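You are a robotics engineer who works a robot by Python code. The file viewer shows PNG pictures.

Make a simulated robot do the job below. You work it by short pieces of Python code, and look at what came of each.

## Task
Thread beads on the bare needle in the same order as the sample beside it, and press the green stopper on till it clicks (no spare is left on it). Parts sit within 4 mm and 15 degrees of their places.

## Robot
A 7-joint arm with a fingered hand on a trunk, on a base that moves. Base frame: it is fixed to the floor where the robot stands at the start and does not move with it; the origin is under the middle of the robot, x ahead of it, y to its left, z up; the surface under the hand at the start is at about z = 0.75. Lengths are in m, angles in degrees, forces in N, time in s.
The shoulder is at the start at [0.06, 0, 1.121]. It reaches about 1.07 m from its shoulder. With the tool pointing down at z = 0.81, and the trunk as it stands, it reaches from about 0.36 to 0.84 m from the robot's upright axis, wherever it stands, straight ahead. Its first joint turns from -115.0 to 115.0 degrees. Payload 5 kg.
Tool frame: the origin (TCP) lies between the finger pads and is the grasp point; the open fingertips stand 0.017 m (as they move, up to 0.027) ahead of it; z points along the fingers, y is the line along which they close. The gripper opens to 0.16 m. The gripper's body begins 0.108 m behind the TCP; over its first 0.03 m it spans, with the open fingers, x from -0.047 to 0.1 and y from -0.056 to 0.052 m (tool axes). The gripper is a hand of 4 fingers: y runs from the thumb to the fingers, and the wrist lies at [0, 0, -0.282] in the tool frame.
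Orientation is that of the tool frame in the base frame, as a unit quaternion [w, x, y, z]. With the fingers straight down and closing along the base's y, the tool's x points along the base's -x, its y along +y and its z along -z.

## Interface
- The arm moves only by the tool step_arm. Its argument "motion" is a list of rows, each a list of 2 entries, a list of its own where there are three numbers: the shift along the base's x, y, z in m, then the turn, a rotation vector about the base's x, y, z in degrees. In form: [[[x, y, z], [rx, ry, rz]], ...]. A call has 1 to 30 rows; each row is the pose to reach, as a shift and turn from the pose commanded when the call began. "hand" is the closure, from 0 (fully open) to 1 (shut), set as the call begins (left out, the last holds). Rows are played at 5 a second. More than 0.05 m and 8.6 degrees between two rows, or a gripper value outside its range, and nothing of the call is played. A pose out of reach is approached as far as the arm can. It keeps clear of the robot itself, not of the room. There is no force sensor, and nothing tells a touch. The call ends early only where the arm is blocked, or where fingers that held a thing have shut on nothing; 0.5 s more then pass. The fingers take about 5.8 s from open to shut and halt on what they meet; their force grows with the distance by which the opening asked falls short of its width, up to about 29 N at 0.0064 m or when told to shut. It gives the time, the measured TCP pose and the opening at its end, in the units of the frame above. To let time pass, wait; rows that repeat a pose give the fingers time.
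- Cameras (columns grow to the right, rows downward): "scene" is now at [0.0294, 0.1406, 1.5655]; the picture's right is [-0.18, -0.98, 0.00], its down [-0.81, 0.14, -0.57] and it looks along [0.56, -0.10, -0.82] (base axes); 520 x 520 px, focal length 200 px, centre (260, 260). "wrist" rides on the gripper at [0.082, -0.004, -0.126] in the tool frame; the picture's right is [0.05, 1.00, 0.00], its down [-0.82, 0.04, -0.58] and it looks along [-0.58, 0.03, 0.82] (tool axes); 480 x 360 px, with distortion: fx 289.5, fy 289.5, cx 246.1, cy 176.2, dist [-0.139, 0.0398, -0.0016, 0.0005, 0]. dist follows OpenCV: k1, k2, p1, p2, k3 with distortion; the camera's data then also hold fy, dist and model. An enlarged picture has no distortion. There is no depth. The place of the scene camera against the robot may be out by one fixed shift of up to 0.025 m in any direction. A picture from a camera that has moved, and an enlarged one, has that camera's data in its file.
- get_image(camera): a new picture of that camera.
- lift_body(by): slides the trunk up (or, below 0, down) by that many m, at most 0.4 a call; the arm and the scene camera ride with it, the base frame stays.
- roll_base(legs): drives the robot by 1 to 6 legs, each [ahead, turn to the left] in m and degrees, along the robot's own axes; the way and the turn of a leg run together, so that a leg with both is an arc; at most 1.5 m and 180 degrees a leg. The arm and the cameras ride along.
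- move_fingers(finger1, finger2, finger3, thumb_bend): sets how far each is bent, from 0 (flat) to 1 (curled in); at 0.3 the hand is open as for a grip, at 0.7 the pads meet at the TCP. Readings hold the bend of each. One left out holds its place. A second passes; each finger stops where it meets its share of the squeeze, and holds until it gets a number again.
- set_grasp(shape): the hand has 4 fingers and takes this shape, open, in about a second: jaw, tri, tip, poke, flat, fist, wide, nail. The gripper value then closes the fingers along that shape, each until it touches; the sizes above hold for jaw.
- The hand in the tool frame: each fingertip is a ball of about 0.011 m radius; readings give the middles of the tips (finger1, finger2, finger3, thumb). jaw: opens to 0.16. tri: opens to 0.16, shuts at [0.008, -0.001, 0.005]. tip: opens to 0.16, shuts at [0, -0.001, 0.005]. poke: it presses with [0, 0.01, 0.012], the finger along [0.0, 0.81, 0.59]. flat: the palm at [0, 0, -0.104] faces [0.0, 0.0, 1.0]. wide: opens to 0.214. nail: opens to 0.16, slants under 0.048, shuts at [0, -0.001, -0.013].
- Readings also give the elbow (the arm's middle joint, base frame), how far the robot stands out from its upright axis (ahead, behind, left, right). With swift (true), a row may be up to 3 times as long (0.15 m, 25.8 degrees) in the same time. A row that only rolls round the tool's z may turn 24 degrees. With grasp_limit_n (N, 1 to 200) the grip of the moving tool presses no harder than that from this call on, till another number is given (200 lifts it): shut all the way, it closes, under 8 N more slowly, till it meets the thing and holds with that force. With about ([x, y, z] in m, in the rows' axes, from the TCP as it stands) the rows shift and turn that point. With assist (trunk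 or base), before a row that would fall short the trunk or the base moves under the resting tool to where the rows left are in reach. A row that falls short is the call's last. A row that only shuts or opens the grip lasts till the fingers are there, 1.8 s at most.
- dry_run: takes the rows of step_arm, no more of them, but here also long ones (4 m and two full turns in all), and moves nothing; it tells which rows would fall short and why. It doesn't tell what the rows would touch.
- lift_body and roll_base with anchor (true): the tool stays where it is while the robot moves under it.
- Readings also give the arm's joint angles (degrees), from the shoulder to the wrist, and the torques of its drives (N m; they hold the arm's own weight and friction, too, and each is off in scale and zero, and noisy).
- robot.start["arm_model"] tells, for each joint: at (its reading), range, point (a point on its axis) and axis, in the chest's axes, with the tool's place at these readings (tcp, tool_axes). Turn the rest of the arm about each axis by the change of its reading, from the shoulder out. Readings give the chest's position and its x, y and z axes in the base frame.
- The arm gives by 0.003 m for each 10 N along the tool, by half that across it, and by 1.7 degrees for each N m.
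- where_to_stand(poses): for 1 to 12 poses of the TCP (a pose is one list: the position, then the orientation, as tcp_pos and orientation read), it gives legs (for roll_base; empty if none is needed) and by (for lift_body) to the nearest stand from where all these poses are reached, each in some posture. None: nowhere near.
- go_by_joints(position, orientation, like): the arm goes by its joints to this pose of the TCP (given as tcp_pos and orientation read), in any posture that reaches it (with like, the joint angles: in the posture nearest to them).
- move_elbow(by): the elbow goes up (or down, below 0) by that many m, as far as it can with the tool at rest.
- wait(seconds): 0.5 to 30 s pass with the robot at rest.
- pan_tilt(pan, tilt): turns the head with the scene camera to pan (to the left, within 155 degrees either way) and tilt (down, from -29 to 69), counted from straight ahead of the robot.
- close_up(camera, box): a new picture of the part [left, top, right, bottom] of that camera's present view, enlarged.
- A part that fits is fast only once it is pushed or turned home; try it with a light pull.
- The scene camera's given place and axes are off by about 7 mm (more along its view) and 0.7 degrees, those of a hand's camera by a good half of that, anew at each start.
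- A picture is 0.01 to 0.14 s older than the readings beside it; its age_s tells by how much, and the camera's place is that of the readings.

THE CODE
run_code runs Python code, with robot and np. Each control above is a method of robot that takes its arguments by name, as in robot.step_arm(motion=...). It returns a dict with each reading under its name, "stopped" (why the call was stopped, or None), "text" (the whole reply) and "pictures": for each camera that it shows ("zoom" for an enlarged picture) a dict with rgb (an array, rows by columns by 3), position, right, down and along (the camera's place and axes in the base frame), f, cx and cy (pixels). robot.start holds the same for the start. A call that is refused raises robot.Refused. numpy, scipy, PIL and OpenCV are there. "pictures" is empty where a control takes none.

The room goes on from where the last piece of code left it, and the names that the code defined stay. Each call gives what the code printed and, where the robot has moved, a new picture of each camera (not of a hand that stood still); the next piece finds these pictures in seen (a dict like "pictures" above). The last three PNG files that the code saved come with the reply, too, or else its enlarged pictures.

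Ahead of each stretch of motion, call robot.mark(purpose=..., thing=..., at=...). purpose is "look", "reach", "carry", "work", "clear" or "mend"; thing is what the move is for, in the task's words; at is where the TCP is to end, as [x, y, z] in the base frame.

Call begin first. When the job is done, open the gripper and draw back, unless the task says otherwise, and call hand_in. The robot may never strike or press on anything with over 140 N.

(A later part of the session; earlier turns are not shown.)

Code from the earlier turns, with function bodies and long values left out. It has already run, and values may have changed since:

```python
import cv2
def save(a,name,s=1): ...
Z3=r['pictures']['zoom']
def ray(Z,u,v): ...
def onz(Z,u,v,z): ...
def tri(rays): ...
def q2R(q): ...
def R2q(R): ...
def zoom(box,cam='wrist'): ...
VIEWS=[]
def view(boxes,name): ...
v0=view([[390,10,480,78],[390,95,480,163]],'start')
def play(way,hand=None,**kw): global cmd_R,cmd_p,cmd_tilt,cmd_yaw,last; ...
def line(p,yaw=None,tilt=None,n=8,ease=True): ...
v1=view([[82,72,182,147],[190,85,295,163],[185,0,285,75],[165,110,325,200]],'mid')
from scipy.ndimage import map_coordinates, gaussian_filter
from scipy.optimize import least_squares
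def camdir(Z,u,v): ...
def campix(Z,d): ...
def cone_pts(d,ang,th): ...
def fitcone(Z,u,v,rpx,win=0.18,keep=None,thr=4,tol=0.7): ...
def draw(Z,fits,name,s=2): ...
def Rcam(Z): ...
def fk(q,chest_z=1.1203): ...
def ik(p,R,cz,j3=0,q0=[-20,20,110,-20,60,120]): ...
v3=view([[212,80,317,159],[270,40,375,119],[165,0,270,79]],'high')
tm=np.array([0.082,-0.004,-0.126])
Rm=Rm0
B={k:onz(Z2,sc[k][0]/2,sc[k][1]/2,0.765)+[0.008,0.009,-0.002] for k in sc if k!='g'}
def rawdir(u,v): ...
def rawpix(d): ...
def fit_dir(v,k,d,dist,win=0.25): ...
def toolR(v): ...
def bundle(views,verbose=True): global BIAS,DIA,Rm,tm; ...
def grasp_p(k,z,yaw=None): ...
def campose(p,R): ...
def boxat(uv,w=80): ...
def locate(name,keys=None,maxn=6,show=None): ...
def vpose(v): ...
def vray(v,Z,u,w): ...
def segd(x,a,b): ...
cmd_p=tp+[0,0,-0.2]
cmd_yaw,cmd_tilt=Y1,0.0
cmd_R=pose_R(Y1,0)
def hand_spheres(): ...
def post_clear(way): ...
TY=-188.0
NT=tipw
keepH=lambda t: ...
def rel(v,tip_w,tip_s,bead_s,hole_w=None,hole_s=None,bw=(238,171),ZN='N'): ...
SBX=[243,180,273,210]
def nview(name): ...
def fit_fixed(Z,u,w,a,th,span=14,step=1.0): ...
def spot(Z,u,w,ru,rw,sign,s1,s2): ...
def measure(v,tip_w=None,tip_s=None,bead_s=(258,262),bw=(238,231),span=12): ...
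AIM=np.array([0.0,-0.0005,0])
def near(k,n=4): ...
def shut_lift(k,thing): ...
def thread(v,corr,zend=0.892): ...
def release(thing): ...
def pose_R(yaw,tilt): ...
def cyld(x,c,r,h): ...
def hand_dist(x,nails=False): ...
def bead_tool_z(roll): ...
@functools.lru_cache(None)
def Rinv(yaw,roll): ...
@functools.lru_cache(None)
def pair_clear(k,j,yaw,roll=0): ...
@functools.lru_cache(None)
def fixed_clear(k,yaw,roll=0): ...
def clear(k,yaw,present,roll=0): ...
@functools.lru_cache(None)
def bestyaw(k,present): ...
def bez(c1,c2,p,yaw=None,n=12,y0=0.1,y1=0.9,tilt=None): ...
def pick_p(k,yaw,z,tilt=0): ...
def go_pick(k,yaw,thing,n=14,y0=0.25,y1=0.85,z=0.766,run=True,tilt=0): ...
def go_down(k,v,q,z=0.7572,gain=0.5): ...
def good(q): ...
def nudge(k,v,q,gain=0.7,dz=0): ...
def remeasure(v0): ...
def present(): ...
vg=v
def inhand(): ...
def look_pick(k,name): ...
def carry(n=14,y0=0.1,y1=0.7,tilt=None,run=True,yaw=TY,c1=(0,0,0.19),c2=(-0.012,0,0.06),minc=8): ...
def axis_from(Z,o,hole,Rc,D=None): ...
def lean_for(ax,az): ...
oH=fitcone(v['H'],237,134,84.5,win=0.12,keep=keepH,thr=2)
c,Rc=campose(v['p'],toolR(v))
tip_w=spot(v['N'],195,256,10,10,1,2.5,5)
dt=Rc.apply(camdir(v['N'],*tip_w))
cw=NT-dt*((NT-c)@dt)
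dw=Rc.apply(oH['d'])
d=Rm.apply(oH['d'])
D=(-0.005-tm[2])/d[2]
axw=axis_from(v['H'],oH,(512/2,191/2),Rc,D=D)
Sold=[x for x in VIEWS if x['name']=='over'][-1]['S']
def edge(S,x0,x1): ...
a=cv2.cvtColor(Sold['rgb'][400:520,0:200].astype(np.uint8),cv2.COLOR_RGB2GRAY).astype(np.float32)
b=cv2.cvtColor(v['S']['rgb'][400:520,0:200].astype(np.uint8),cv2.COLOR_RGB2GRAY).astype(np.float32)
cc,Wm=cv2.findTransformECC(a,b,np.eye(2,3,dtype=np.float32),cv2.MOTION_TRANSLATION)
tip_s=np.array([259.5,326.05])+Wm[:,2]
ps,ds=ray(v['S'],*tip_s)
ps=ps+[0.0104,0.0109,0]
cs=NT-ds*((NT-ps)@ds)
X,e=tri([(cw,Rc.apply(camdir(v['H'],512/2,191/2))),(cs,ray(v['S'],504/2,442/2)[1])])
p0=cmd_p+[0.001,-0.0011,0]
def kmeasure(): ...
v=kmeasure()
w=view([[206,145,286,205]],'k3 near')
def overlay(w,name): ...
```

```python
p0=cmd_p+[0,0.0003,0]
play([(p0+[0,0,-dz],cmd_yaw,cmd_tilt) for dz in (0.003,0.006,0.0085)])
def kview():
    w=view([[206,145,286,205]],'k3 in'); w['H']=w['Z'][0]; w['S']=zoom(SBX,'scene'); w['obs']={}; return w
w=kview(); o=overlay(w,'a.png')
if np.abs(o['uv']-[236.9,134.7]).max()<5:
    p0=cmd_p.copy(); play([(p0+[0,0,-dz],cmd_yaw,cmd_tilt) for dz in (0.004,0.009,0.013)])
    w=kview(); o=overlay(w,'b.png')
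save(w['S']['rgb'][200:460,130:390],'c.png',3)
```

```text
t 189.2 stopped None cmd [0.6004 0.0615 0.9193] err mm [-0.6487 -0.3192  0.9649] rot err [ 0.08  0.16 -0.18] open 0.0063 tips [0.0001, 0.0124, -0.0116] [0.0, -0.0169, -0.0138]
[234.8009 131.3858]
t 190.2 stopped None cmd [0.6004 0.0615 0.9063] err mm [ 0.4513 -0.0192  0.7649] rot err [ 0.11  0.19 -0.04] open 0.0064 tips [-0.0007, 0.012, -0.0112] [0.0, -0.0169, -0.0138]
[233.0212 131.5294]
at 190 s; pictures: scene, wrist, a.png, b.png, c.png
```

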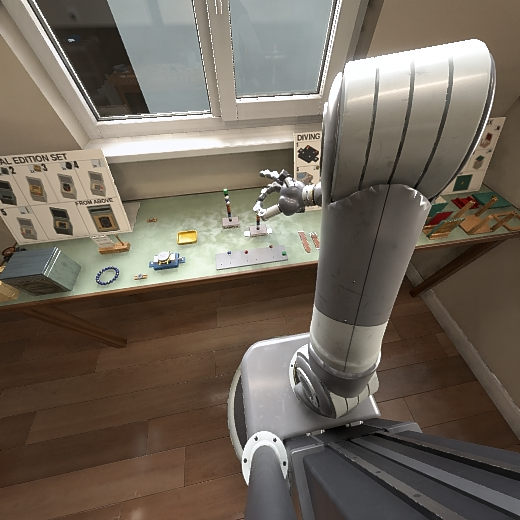

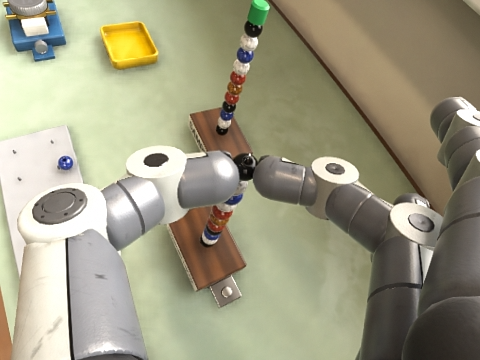

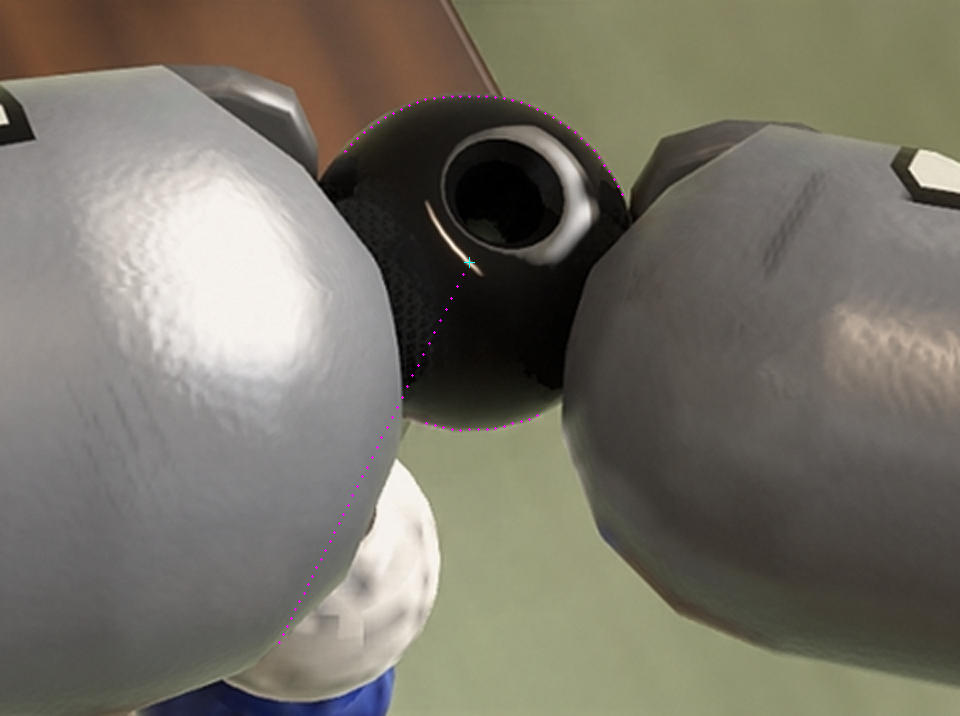

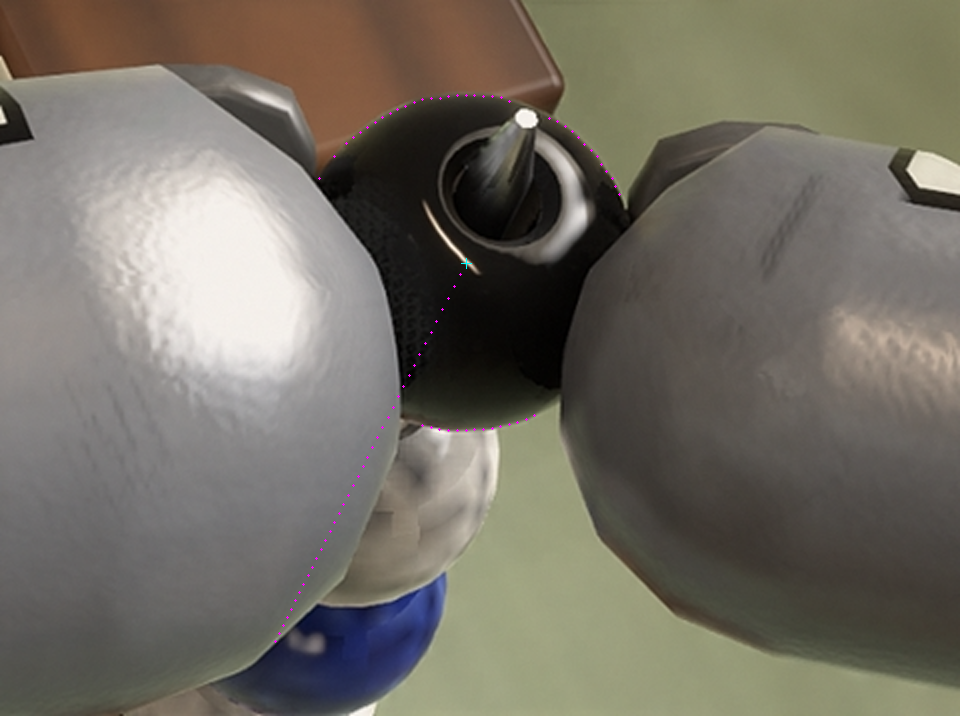

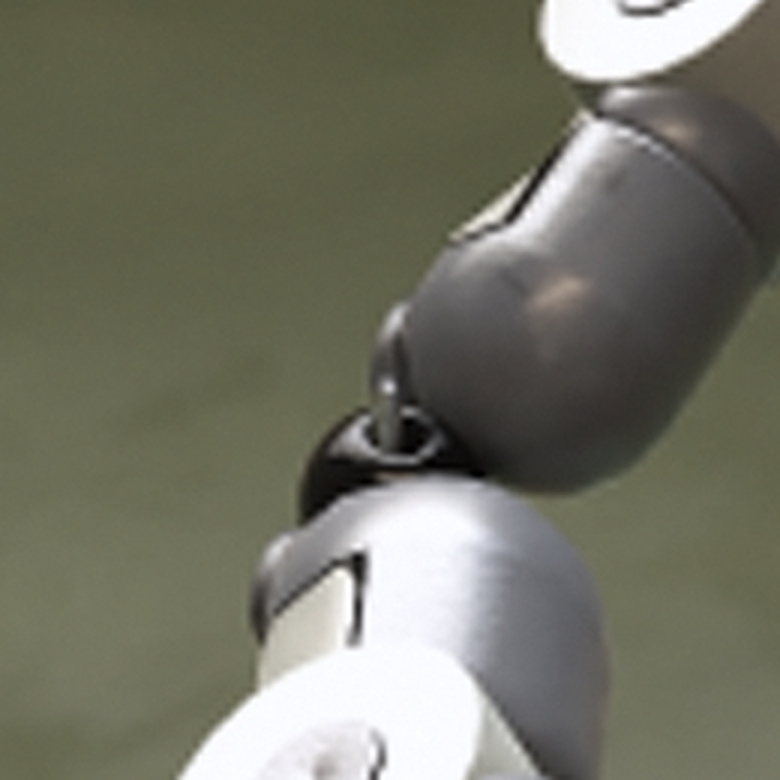

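```python
release('black bead')
c,Rc=vpose(v1)
for name,uv in (('strap1 tip',(345,150)),('strap1 top',(358,68)),('strap2 end',(376,148)),('watch',(413,152))):
    d=Rc.apply(rawdir(*uv)); print(name,c+d*(0.752-c[2])/d[2])
def green_mask(Z):
    a=Z['rgb'].astype(float); return gaussian_filter((a[...,1]-a[...,0])/(a[...,1]+a[...,0]+10),0.6)
def outline(Z,thr=0.2):
    m=(cv2.resize(green_mask(Z),None,fx=4,fy=4,interpolation=cv2.INTER_CUBIC)>thr).astype(np.uint8)
    C=max(cv2.findContours(m,cv2.RETR_EXTERNAL,cv2.CHAIN_APPROX_NONE)[0],key=cv2.contourArea)[:,0]; return (C[::12]+0.5)/4
from scipy.spatial import ConvexHull
def cyl_pts(base,axis,r,h,ch=0.0015):
    e1=np.cross(axis,[0,1,0]);e1/=np.linalg.norm(e1);e2=np.cross(axis,e1);t=np.linspace(0,2*np.pi,72,endpoint=False)[:,None];ring=np.cos(t)*e1+np.sin(t)*e2
    return np.vstack([base+ring*r,base+axis*(h-ch)+ring*r,base+axis*h+ring*(r-ch)])
def hull_res(Pp,E):
    H=ConvexHull(Pp).equations; return (E@H[:,:2].T+H[:,2]).max(1)
obsG=[(vg,vg['G']),(v3,v3['Z'][1]),(v1,v1['Z'][1]),(v0,Z3)]; Es=[outline(Z) for _,Z in obsG]
def f(x):
    out=[]
    for (vv,Z),E in zip(obsG,Es):
        c,Rc=vpose(vv); out.append(hull_res(campix(Z,Rc.inv().apply(cyl_pts(x[:3],np.array([0,0,1.]),x[3],x[4])-c)),E))
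    return np.concatenate(out)
s=least_squares(f,[0.4646,-0.0157,0.7585,0.007,0.0125],x_scale=0.001,loss='soft_l1'); print(s.x*1000,np.abs(s.fun).mean()); GP=s.x
for y in (-184,-188,-192,-196,-200):
    R=pose_R(y,0); print(y,round(fixed_clear('g',y,0),1),[ (np.r_[GP[:2],0.7575]+R.apply(t))[:2] for t in ([0.03,0.112,-0.005],[0.03,0.1,0.002])])
save(zoom([190,130,300,212])['rgb'],'a.png',2)
```

```text
t 191.7 stopped None cmd [0.6004 0.0615 0.9063] err mm [ 0.3513 -0.1192  0.9649] rot err [ 0.11  0.19 -0.04] open 0.0194 tips [-0.0003, 0.0197, -0.0114] [0.0002, -0.0229, -0.0143]
strap1 tip [ 0.4621 -0.1159  0.752 ]
strap1 top [ 0.5744 -0.1138  0.752 ]
strap2 end [ 0.4712 -0.1609  0.752 ]
watch [ 0.4736 -0.2193  0.752 ]
[464.6773 -15.4508 759.1119   6.418   13.5465] 0.38043145671372625
-184 4.4 [array([ 0.4868, -0.1293]), array([ 0.4876, -0.1173])]
-188 3.6 [array([ 0.4788, -0.1305]), array([ 0.4805, -0.1187])]
-192 2.9 [array([ 0.4707, -0.1312]), array([ 0.4732, -0.1195])]
-196 1.9 [array([ 0.4626, -0.1314]), array([ 0.466 , -0.1198])]
-200 1.0 [array([ 0.4546, -0.131 ]), array([ 0.4587, -0.1197])]
at 192 s; pictures: scene, wrist, a.png
```

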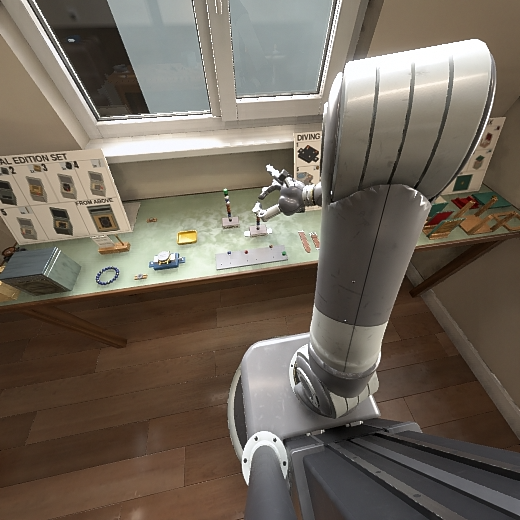

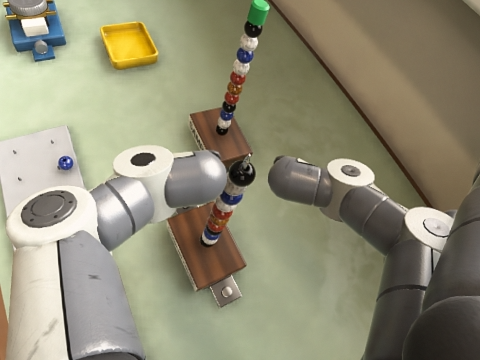

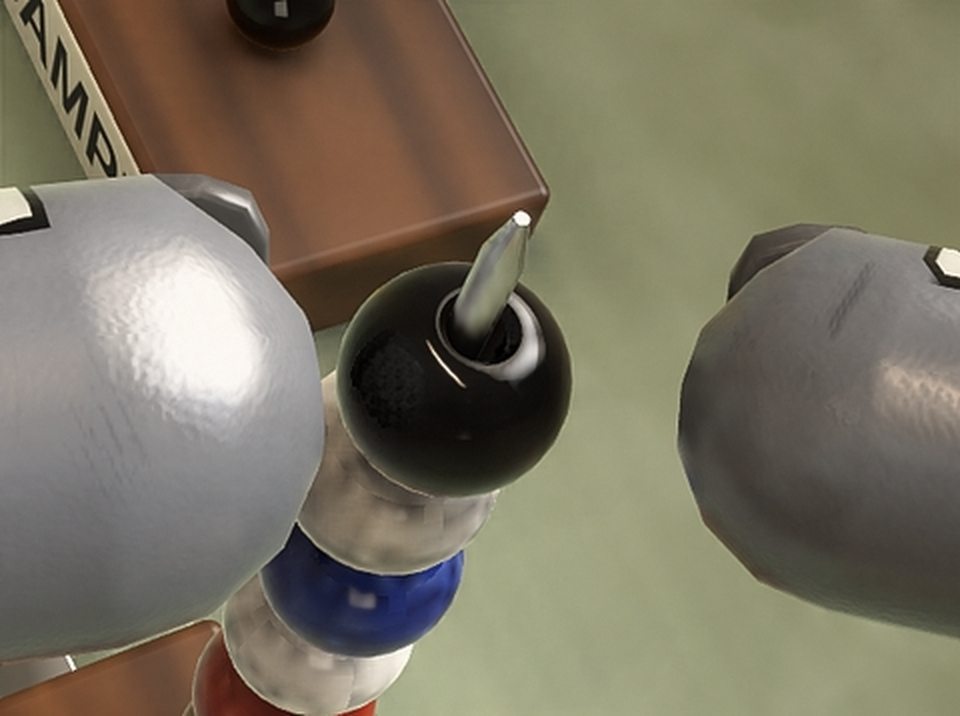

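```python
vs1=view([[218,0,298,60]],'sample top'); vs1['pv']=vs1['p']; vs1['Rv']=toolR(vs1); vs1['obs']={}
GB=np.array([GP[0],GP[1],0.7588]); GY=-115
tp=GB-pose_R(GY,0).apply(AIM); tp[2]=0.776
way=bez(cmd_p+[0.004,-0.006,0.075],tp+[0,0,0.22],tp,GY,n=19,y0=0.25,y1=0.85,tilt=0)
cl=[post_clear([w]) for w in way]; print(post_clear([(cmd_p,cmd_yaw,cmd_tilt)]),cl); print(np.array([w[0] for w in way[:8]]))
rows=[[(np.array(p)-cmd_p).tolist(),(pose_R(y,t)*cmd_R.inv()).as_rotvec(degrees=True).tolist()] for p,y,t in way]
d=robot.dry_run(motion=rows)['text']; print(d, fixed_clear('g',GY,0), pair_clear('g','a2',GY,0))
```

```text
[1, 113] [[1, 113], [3, 115], [10, 120], [24, 130], [38, 144], [52, 153], [65, 159], [74, 163], [64, 166], [57, 170], [55, 174], [58, 179], [62, 182], [65, 186], [68, 175], [62, 158], [58, 156], [58, 156], [58, 156]]
[[0.6005 0.061  0.9116]
 [0.5995 0.0595 0.9203]
 [0.5957 0.0564 0.9315]
 [0.5877 0.051  0.9429]
 [0.575  0.0434 0.9519]
 [0.5587 0.0341 0.9561]
 [0.5405 0.0241 0.954 ]
 [0.5228 0.0145 0.9455]]
every row is in reach
fingertips at the last pose, as now bent (base frame): [[0.59, -0.041, 0.79], [0.483, -0.024, 0.788], [0.563, -0.094, 0.789], [0.444, -0.006, 0.79]] 5.242266806807354 36.155127481520346
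at 192 s; pictures: scene, wrist, 466_zoom.png
```

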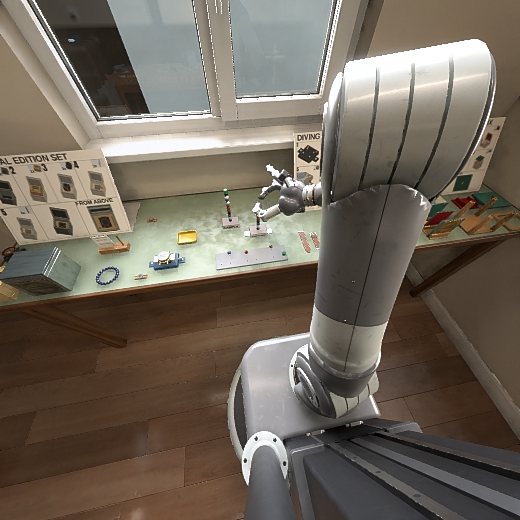

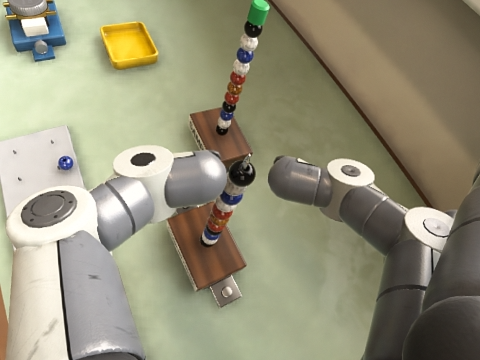

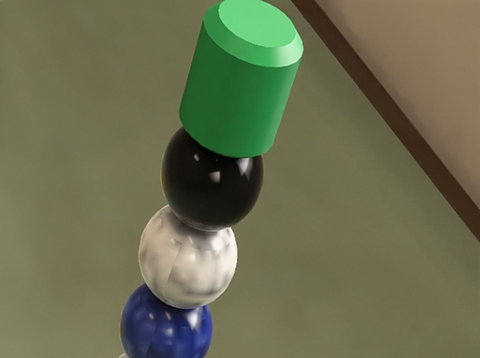

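```python
robot.mark(purpose='reach',thing='green stopper',at=[GB[0],GB[1],0.7575])
r=play(way); print(r['joint angles'],r['chest position'])
def gfit(name,box,free_z=False):
    v=view([box],name); Z=v['Z'][0]; E=outline(Z); v['obs']={}; c,Rc=campose(v['p'],toolR(v))
    f=lambda x: hull_res(campix(Z,Rc.inv().apply(cyl_pts(x[:3],np.array([0,0,1.]),x[3],x[4])-c)),E)
    s=least_squares(lambda x:np.r_[f(x),(x[2]-0.7588)/0.0001],[*GB,0.0065,0.0138],x_scale=0.001,loss='soft_l1')
    q=toolR(v).inv().apply(s.x[:3]-v['p']); print('base,r,h',s.x*1000,'res',np.abs(s.fun).mean(),'in tool',q*1000)
    Pp=campix(Z,Rc.inv().apply(cyl_pts(s.x[:3],np.array([0,0,1.]),s.x[3],s.x[4])-c)); draw(Z,[{'uv':Pp[-72:].mean(0),'E':Pp[::2]}],'a.png')
    v['Rv']=toolR(v); return v,q
v,q=gfit('g hover',[206,120,286,180])
```

```text
t 196.0 stopped None cmd [ 0.4651 -0.0157  0.776 ] err mm [ 0.5696  0.8621 -1.    ] rot err [ 0.19  0.12 -0.32] open 0.0197 tips [-0.0003, 0.0197, -0.0114] [0.0002, -0.0229, -0.0143]
[-20.1, 8.7, -23.7, 125.2, -9.7, 55.0, 3.9] [-0.0005, 0.0002, 0.9203]
base,r,h [465.8731 -15.6167 758.8      6.3449  13.5201] res 0.3367077158959708 in tool [-0.6667  0.5937 16.1969]
at 196 s; pictures: scene, wrist, a.png
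```

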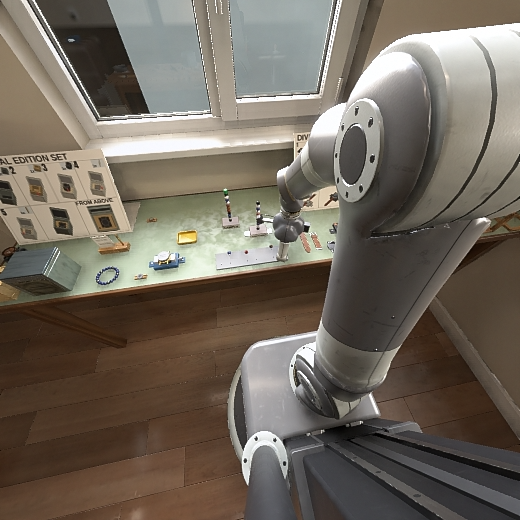

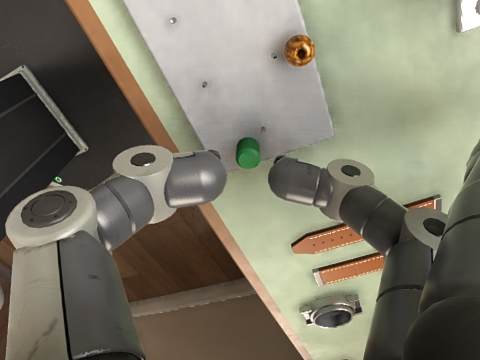

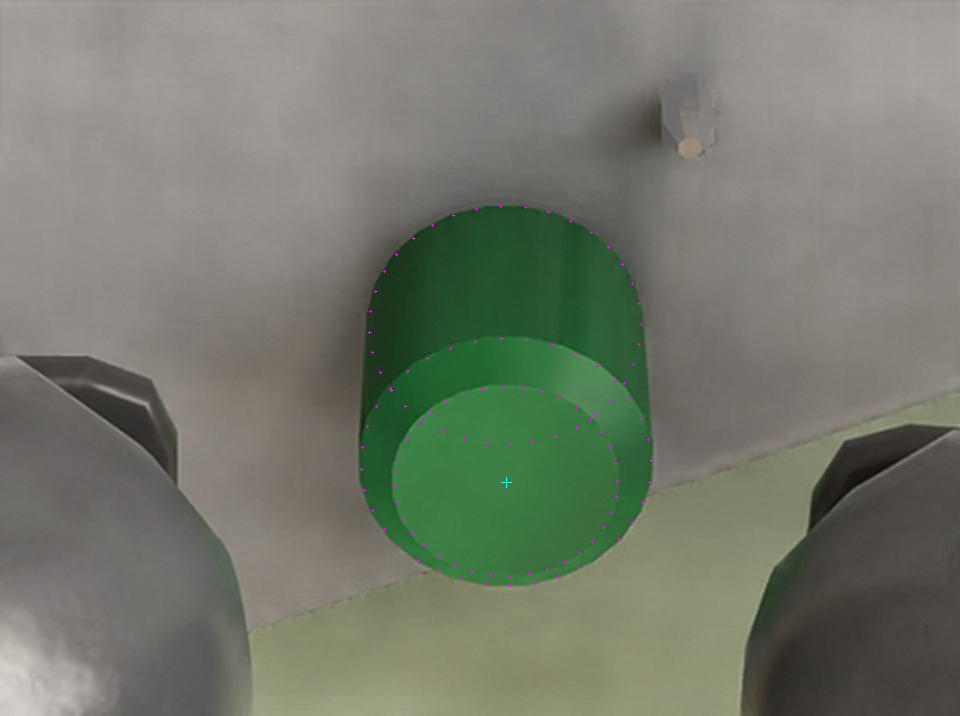

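```python
def glocate(name,box):
    v=locate(name,keys=['a2']); Z=zoom(box); E=outline(Z); o=v['obs']['a2']; Rt=toolR(v)
    def f(e):
        c,Rc=campose(v['p']+e,Rt); X=Rc.inv().apply(B['a2']-c); D=np.linalg.norm(X)
        return np.r_[hull_res(campix(Z,Rc.inv().apply(cyl_pts(GP[:3],np.array([0,0,1.]),GP[3],GP[4])-c)),E)/3,(X/D-o['d'])[:2]/0.0005,e/0.002]
    s=least_squares(f,np.zeros(3),x_scale=0.001,loss='soft_l1'); v['pv']=v['p']+s.x; v['Rv']=Rt
    q=Rt.inv().apply(GP[:3]-v['pv']); print('tcp',v['pv'],'stopper base in tool',q*1000,s.cost)
    c,Rc=campose(v['pv'],Rt); Pp=campix(Z,Rc.inv().apply(cyl_pts(GP[:3],np.array([0,0,1.]),GP[3],GP[4])-c)); draw(Z,[{'uv':Pp[-72:].mean(0),'E':Pp[::2]}],'a.png')
    return v,q
v,q=glocate('g hover',[206,120,286,180])
d=v['Rv'].apply([q[0]-AIM[0],q[1]-AIM[1],0])*0.6; p=cmd_p+d
play([(np.r_[p[:2],z],cmd_yaw,0) for z in (0.769,0.762,0.7578)])
v,q=glocate('g down',[206,142,286,202])
```

```text
locate {'a2': 94} cost 0.0 tcp [ 0.4648 -0.0147  0.775 ] vs read [-0.8643  0.1488 -0.0345] vs cmd [-0.2947  1.0109 -1.0345]
tcp [ 0.4647 -0.0142  0.7762] stopper base in tool [-1.1688  0.6202 17.0751] 4.902249923245246
t 196.9 stopped None cmd [ 0.4654 -0.0166  0.7578] err mm [-0.5411 -0.3176 -0.5   ] rot err [ 0.19  0.12 -0.32] open 0.0197 tips [-0.0003, 0.0197, -0.0114] [0.0002, -0.0229, -0.0143]
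locate {'a2': 92} cost 0.2 tcp [ 0.4636 -0.0175  0.7562] vs read [-1.3128 -0.6095 -1.1175] vs cmd [-1.854  -0.9271 -1.6175]
tcp [ 0.4634 -0.017   0.7574] stopper base in tool [ 1.9201  0.4779 -1.7385] 9.588442959439917
at 197 s; pictures: scene, wrist, a.png
```

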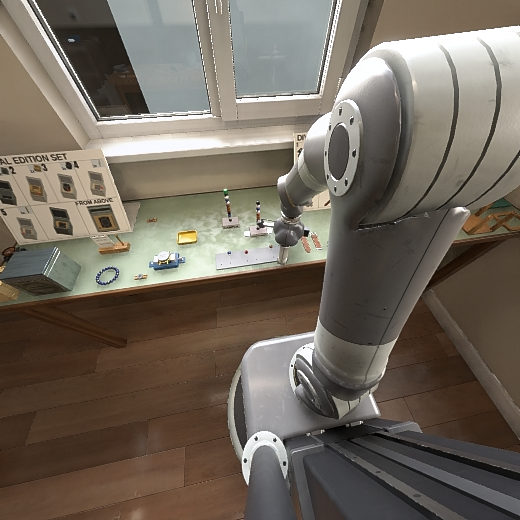

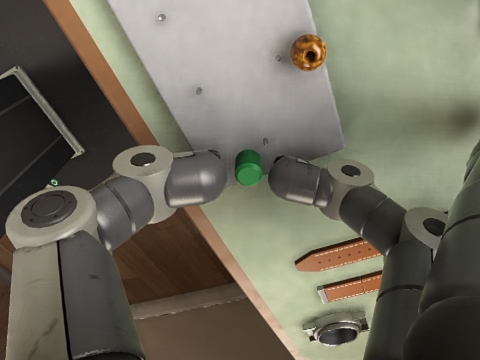

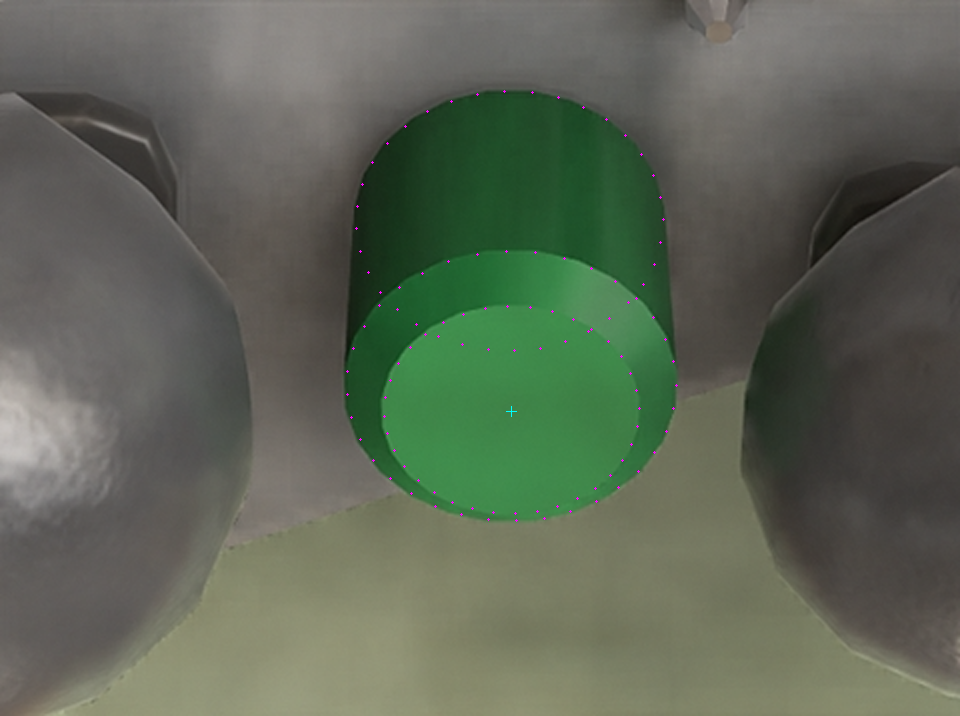

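```python
d=v['Rv'].apply([q[0]-AIM[0],q[1]-AIM[1],0])*0.75; d[2]=0
play(line(cmd_p+d,n=1))
v,q=glocate('g down',[206,142,286,202])
```

```text
t 197.4 stopped None cmd [ 0.4667 -0.0156  0.7578] err mm [ 0.2844 -0.7113  0.4   ] rot err [ 0.19  0.12 -0.32] open 0.0197 tips [-0.0003, 0.0197, -0.0114] [0.0002, -0.0229, -0.0143]
locate {'a2': 98} cost 0.2 tcp [ 0.4661 -0.0157  0.7565] vs read [-0.9224  0.5589 -1.7033] vs cmd [-0.638  -0.1524 -1.3033]
tcp [ 0.466  -0.0153  0.7575] stopper base in tool [-0.724  -1.0999 -1.6592] 8.257459287677431
at 197 s; pictures: scene, wrist, a.png
```

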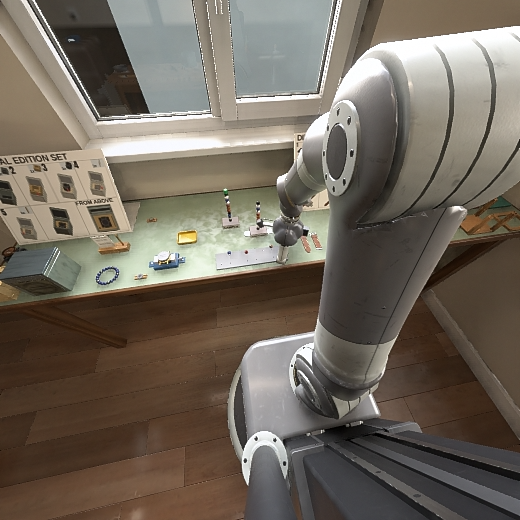

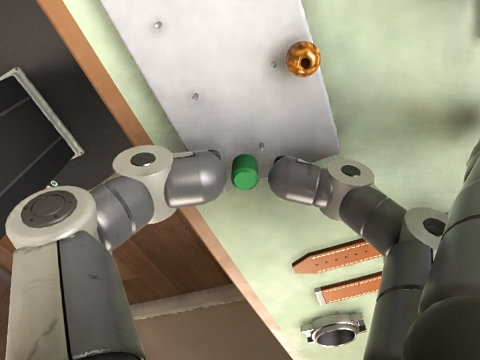

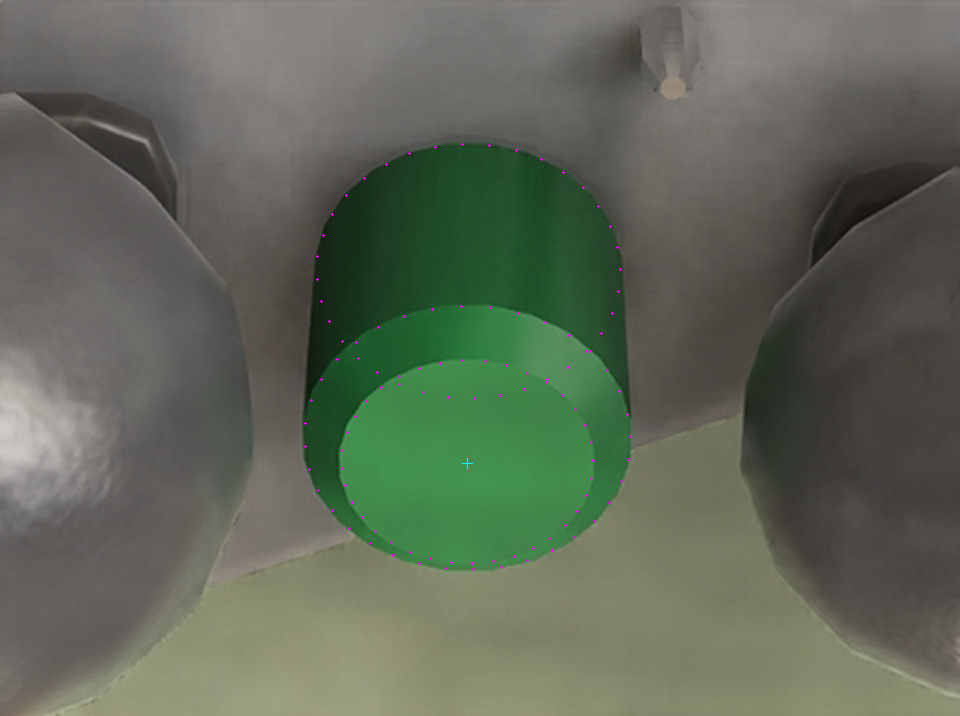

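```python
GBX=[206,136,286,196]
play(line(cmd_p,n=1),hand=1.0,grasp_limit_n=5); Za=zoom(GBX)
robot.mark(purpose='carry',thing='green stopper',at=[NT[0],NT[1],0.91])
r=play(line(cmd_p+[0,0,0.010],n=2,ease=False)); Zb=zoom(GBX)
save(np.hstack([Za['rgb'][:,80:400],Zb['rgb'][:,80:400]]),'a.png',2); print(r['fingertips'])
```

```text
t 198.7 stopped None cmd [ 0.4667 -0.0156  0.7578] err mm [ 0.1844 -0.8113  0.5   ] rot err [ 0.25  0.03 -0.32] open 0.0086 tips [0.0001, 0.0135, -0.0121] [-0.0004, -0.0167, -0.0147]
t 199.5 stopped None cmd [ 0.4667 -0.0156  0.7678] err mm [ 0.2844  0.6887 -0.7   ] rot err [ 0.25  0.03 -0.32] open 0.0083 tips [0.0001, 0.0135, -0.0121] [-0.0004, -0.0167, -0.0147]
[[0.0296, 0.1075, -0.0004], [0.0001, 0.0135, -0.0121], [-0.0299, 0.1005, 0.0028], [-0.0004, -0.0167, -0.0147]]
at 200 s; pictures: scene, wrist, a.png
```

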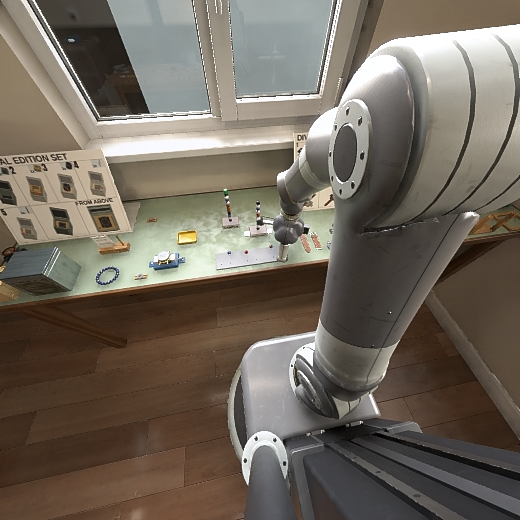

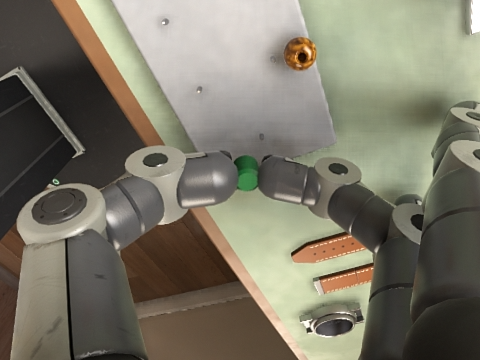

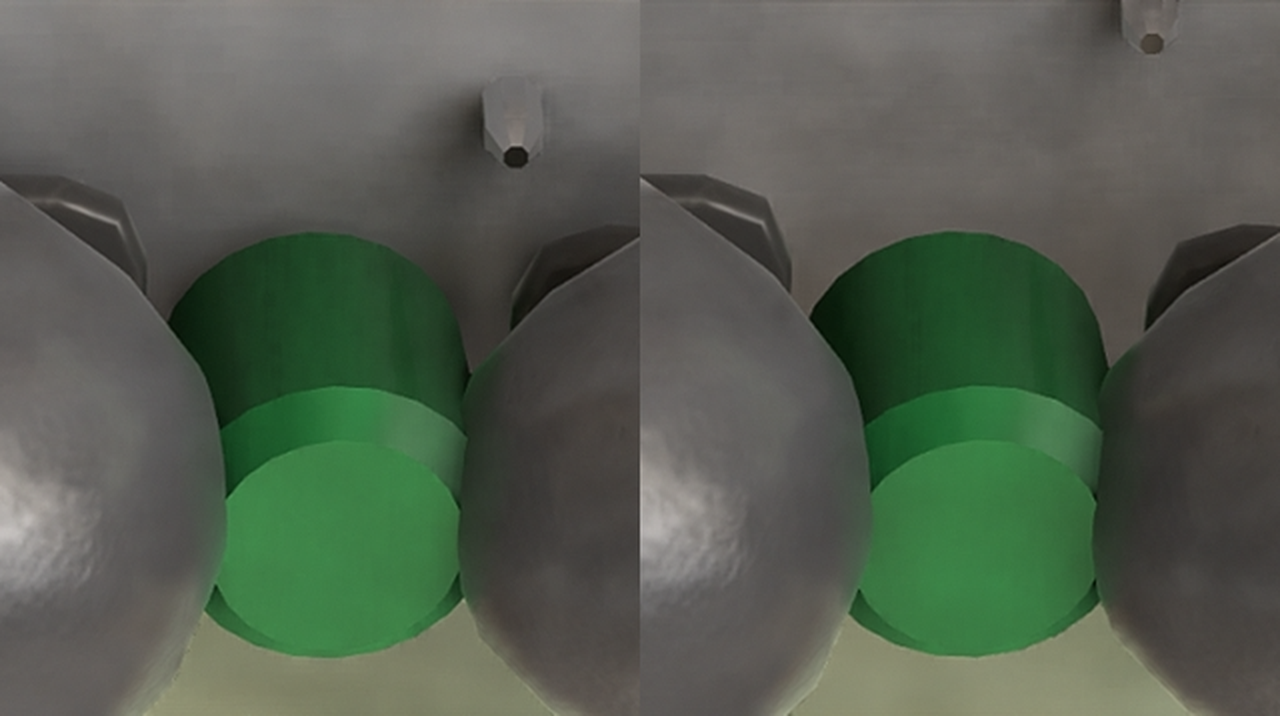

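```python
GR,GH,GC=GP[3],GP[4],0.0015
def ringpts(base,axis,hh,rr,ang):
    e1=np.array([1.,0,0]);e1=e1-axis*(e1@axis);e1/=np.linalg.norm(e1);e2=np.cross(e1,axis)
    a=np.radians(ang)[:,None]; return base+axis*hh+rr*(np.cos(a)*e1+np.sin(a)*e2)
ARCS=[(0,GR,np.arange(-60,61,4.)),(GH-GC,GR,np.arange(-40,41,4.)),(GH,GR-GC+0.00005,np.arange(-55,56,4.)),(GH-GC,GR,np.r_[np.arange(138,160,3.),np.arange(202,224,3.)]),(GH,GR-GC+0.00005,np.r_[np.arange(120,150,4.),np.arange(210,240,4.)])]
def gpose(Z,x0,name='a.png',arcs=ARCS):
    im=gaussian_filter(Z['rgb'].astype(float),(0.8,0.8,0)); x=np.array(x0,float)
    def proj(x,da=0):
        ax=np.array([x[3],x[4],-1.]);ax/=np.linalg.norm(ax)
        return campix(Z,Rm.inv().apply(np.vstack([ringpts(x[:3],ax,h,r,a+da) for h,r,a in arcs])-tm))
    for win in (9,5,3,2):
        Pp=proj(x); T=proj(x,0.5)-Pp; T/=np.linalg.norm(T,axis=1)[:,None]; N=np.c_[-T[:,1],T[:,0]]; ss=np.linspace(-win,win,73)
        Q=Pp[:,None]+N[:,None]*ss[None,:,None]
        S=np.stack([map_coordinates(im[...,c],[Q[...,1]-0.5,Q[...,0]-0.5],order=3,mode='nearest') for c in range(3)],-1)
        E=Pp+N*ss[np.linalg.norm(np.gradient(S,axis=1),axis=-1).argmax(1)][:,None]
        s=least_squares(lambda x:((proj(x)-E)*N).sum(1),x,x_scale=[1e-3]*3+[0.05]*2,loss='cauchy',f_scale=0.7); x=s.x
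    if name: draw(Z,[{'uv':campix(Z,Rm.inv().apply(x[:3]-tm)),'E':proj(x)}],name)
    print('stopper base in tool',x[:3]*1000,'lean deg',np.degrees(x[3:]),'res',np.median(np.abs(s.fun)).round(2)); return x
gx=gpose(Zb,[-0.0008,-0.0009,-0.0016,0,0.06])
```

```text
stopper base in tool [-0.9532 -1.0084 -2.698 ] lean deg [2.0073 4.453 ] res 0.2
at 200 s; pictures: a.png
```

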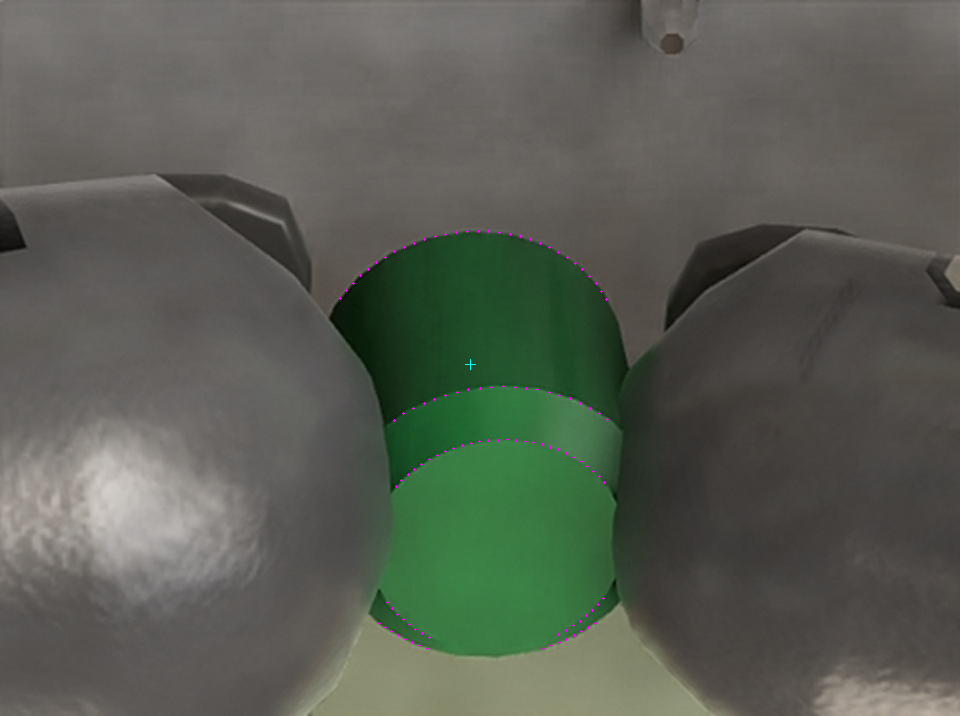

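```python
GT=2+4.5j; gi=np.array([-0.0014,-0.001,-0.002])
hov=NT+[-0.0001,-0.0003,0.015]-pose_R(TY,GT).apply(gi)
way=bez(cmd_p+[0,0,0.2],hov+[-0.012,-0.004,0.06],hov,TY,n=17,y0=0.1,y1=0.75,tilt=GT)
cl=[post_clear([w]) for w in way]; print(cl); assert min(c[0] for c in cl[:-2])>=15
r=play(way); print(r['joint angles'],r['chest position'])
def gview(name):
    v=view([GBX],name); v['obs']={}; v['H']=v['N']=v['Z'][0]; v['S']=zoom(SBX,'scene'); return v
v=gview('g over'); gx=gpose(v['H'],gx); save(v['S']['rgb'][170:430,130:390],'b.png',4)
```

```text
[[56, 155], [54, 153], [48, 151], [47, 150], [52, 152], [63, 153], [78, 155], [94, 160], [84, 165], [71, 161], [60, 141], [50, 120], [41, 100], [33, 84], [25, 71], [18, 63], [14, 59]]
t 203.3 stopped None cmd [0.5971 0.0586 0.9333] err mm [-0.7255  0.5086 -0.2347] rot err [0.17 0.19 0.15] open 0.0083 tips [0.0001, 0.0135, -0.0121] [-0.0004, -0.0167, -0.0147]
[-29.3, 17.7, -25.8, 89.2, -22.7, 87.9, 76.0] [-0.0005, 0.0003, 0.9201]
stopper base in tool [-0.9889 -1.0183 -2.6174] lean deg [1.9154 4.5099] res 0.22
at 203 s; pictures: scene, wrist, a.png, b.png
```

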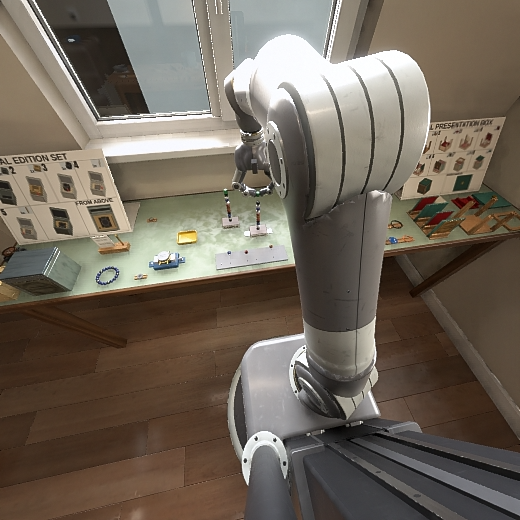

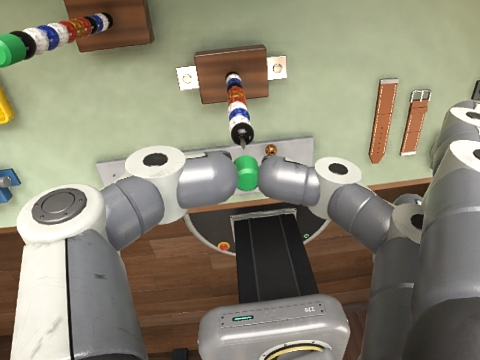

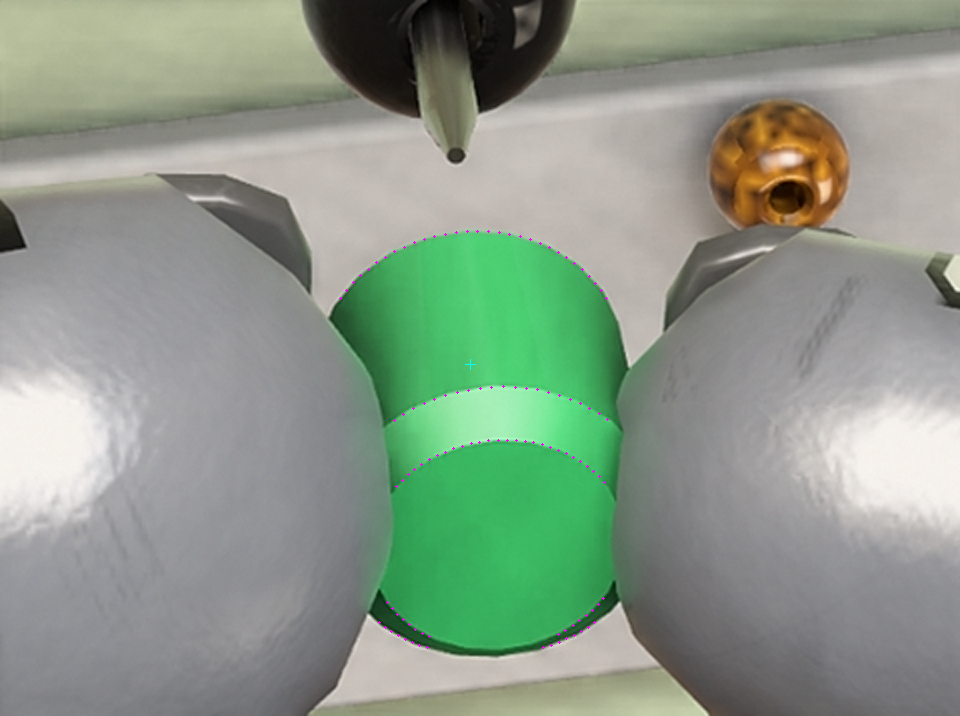

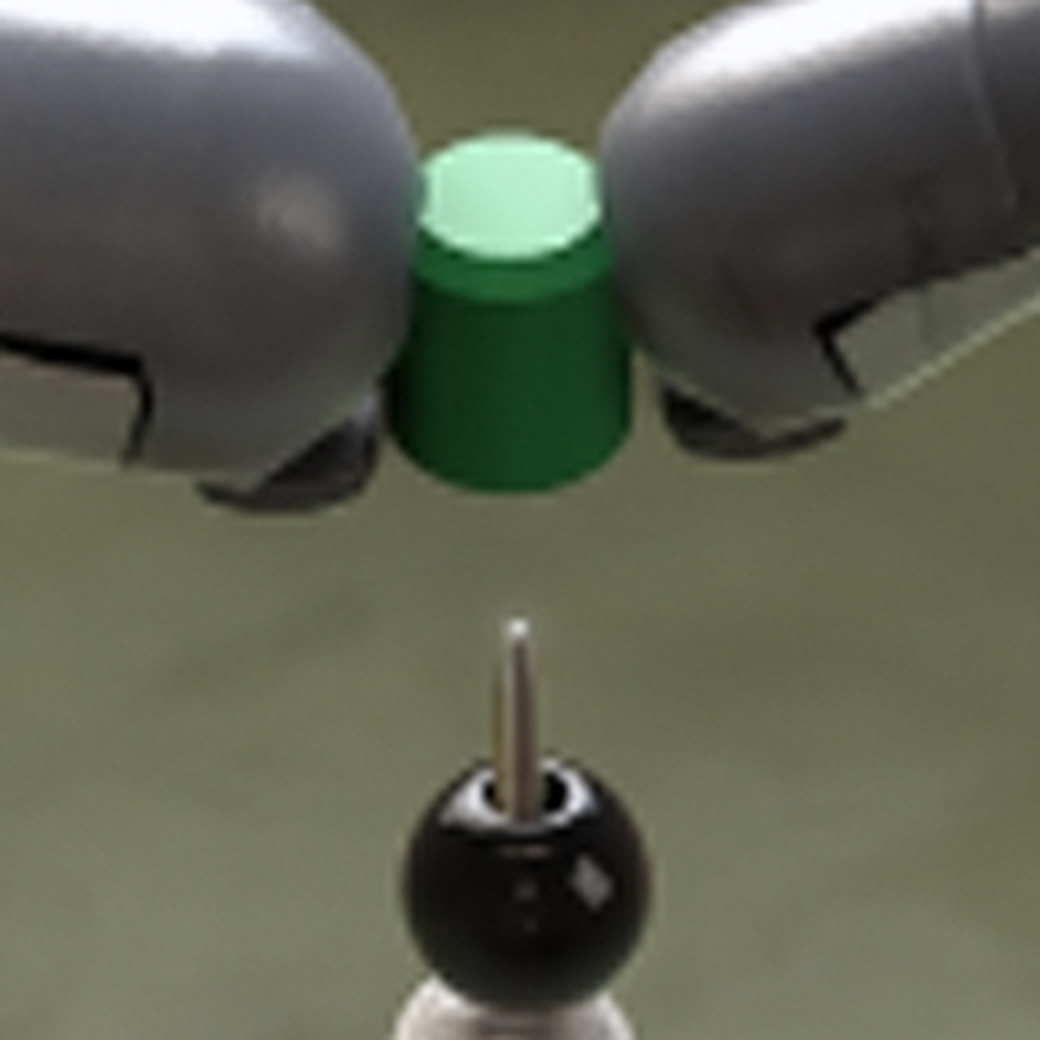

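```python
def gmeasure(v,gx,top_s,base_s,tip_w,tip_s):
    c,Rc=campose(v['p'],toolR(v)); dt=Rc.apply(camdir(v['N'],*tip_w)); cw=NT-dt*((NT-c)@dt)
    ps,ds=ray(v['S'],*tip_s); ps=ps+[0.0104,0.0109,0]; cs=NT-ds*((NT-ps)@ds)
    ax=np.array([gx[3],gx[4],-1.]);ax/=np.linalg.norm(ax); out=[]
    for Xt,uv in ((gx[:3],base_s),(gx[:3]+ax*GH,top_s)):
        d=toolR(v).apply(Xt-tm); X,e=tri([(cw,d/np.linalg.norm(d)),(cs,ray(v['S'],*uv)[1])]); print('tri',(X-NT)*1000,round(e[0]*2000,2),'wrist only',(cw+d-NT)*1000); out.append(X-NT)
    v['cs']=cs; return out
tw=spot(v['N'],228,78,12,12,-1,2.5,5); ts=spot(v['S'],259.5,327,6,6,1,1.2,3); print(tw,ts)
offs=gmeasure(v,gx,(130+509/4,170+196/4),(130+509/4,170+411/4),tw,ts); vgo=v
p,d=v['cs'],ray(v['S'],130+526/4,170+881/4)[1]; print('top bead centre',p+d*(NT[0]-p[0])/d[0], r['joint torques'])
```

```text
[228.1097  77.5931] [259.5871 326.9942]
tri [-1.6898  0.6742 15.3359] 0.02 wrist only [-1.3428  0.6974 15.8866]
tri [-1.8188  0.6047 28.7681] 0.08 wrist only [-1.344   0.6604 29.433 ]
top bead centre [0.5959 0.06   0.9033] [0.23, -21.92, -2.82, -11.66, 0.0, -0.33, -0.18]
at 203 s; pictures: none, as the robot has not moved
```

```python
play([(cmd_p+[0.0013,-0.0005,-0.0033],cmd_yaw,cmd_tilt)])
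def top_scene(S):
    a=cv2.resize(S['rgb'].astype(np.float32),None,fx=4,fy=4,interpolation=cv2.INTER_CUBIC)
    m=((a[...,1]-a[...,0]>25)&(a[...,1]>175)).astype(np.uint8); m[:, :800]=0; m[:,1300:]=0
    n,lab,st,cen=cv2.connectedComponentsWithStats(m); i=1+st[1:,4].argmax(); return (cen[i]+0.5)/4, st[i,2:4]/4
print(top_scene(vgo['S']),130+509/4,170+196/4)
v=gview('g over2'); gx=gpose(v['H'],gx); save(v['S']['rgb'][170:430,130:390],'b.png',3)
tw=spot(v['N'],226,106,14,9,-1,2.5,5); ts=spot(v['S'],259.5,327,6,6,1,1.2,3); tc=top_scene(v['S'])[0]; print(tw,ts,tc)
offs=gmeasure(v,gx,tc,tc+[0,53.3],tw,ts)
```

```text
t 203.8 stopped None cmd [0.5984 0.0581 0.93  ] err mm [ 0.0745 -0.5914 -0.0347] rot err [0.17 0.19 0.15] open 0.0083 tips [0.0001, 0.0135, -0.0121] [-0.0004, -0.0167, -0.0147]
(array([257.4454, 219.0537]), array([44., 30.])) 257.25 219.0
stopper base in tool [-0.9421 -0.9269 -2.75  ] lean deg [1.5965 3.6423] res 0.22
[218.3435 115.0999] [259.6255 326.8887] [261.7425 225.0116]
tri [ 0.2988 -0.6738 12.225 ] 0.13 wrist only [ 0.7602 -0.7238 12.9747]
tri [ 0.1257 -0.6383 25.6763] 0.09 wrist only [ 0.7295 -0.5771 26.5204]
at 204 s; pictures: scene, wrist, a.png, b.png
```

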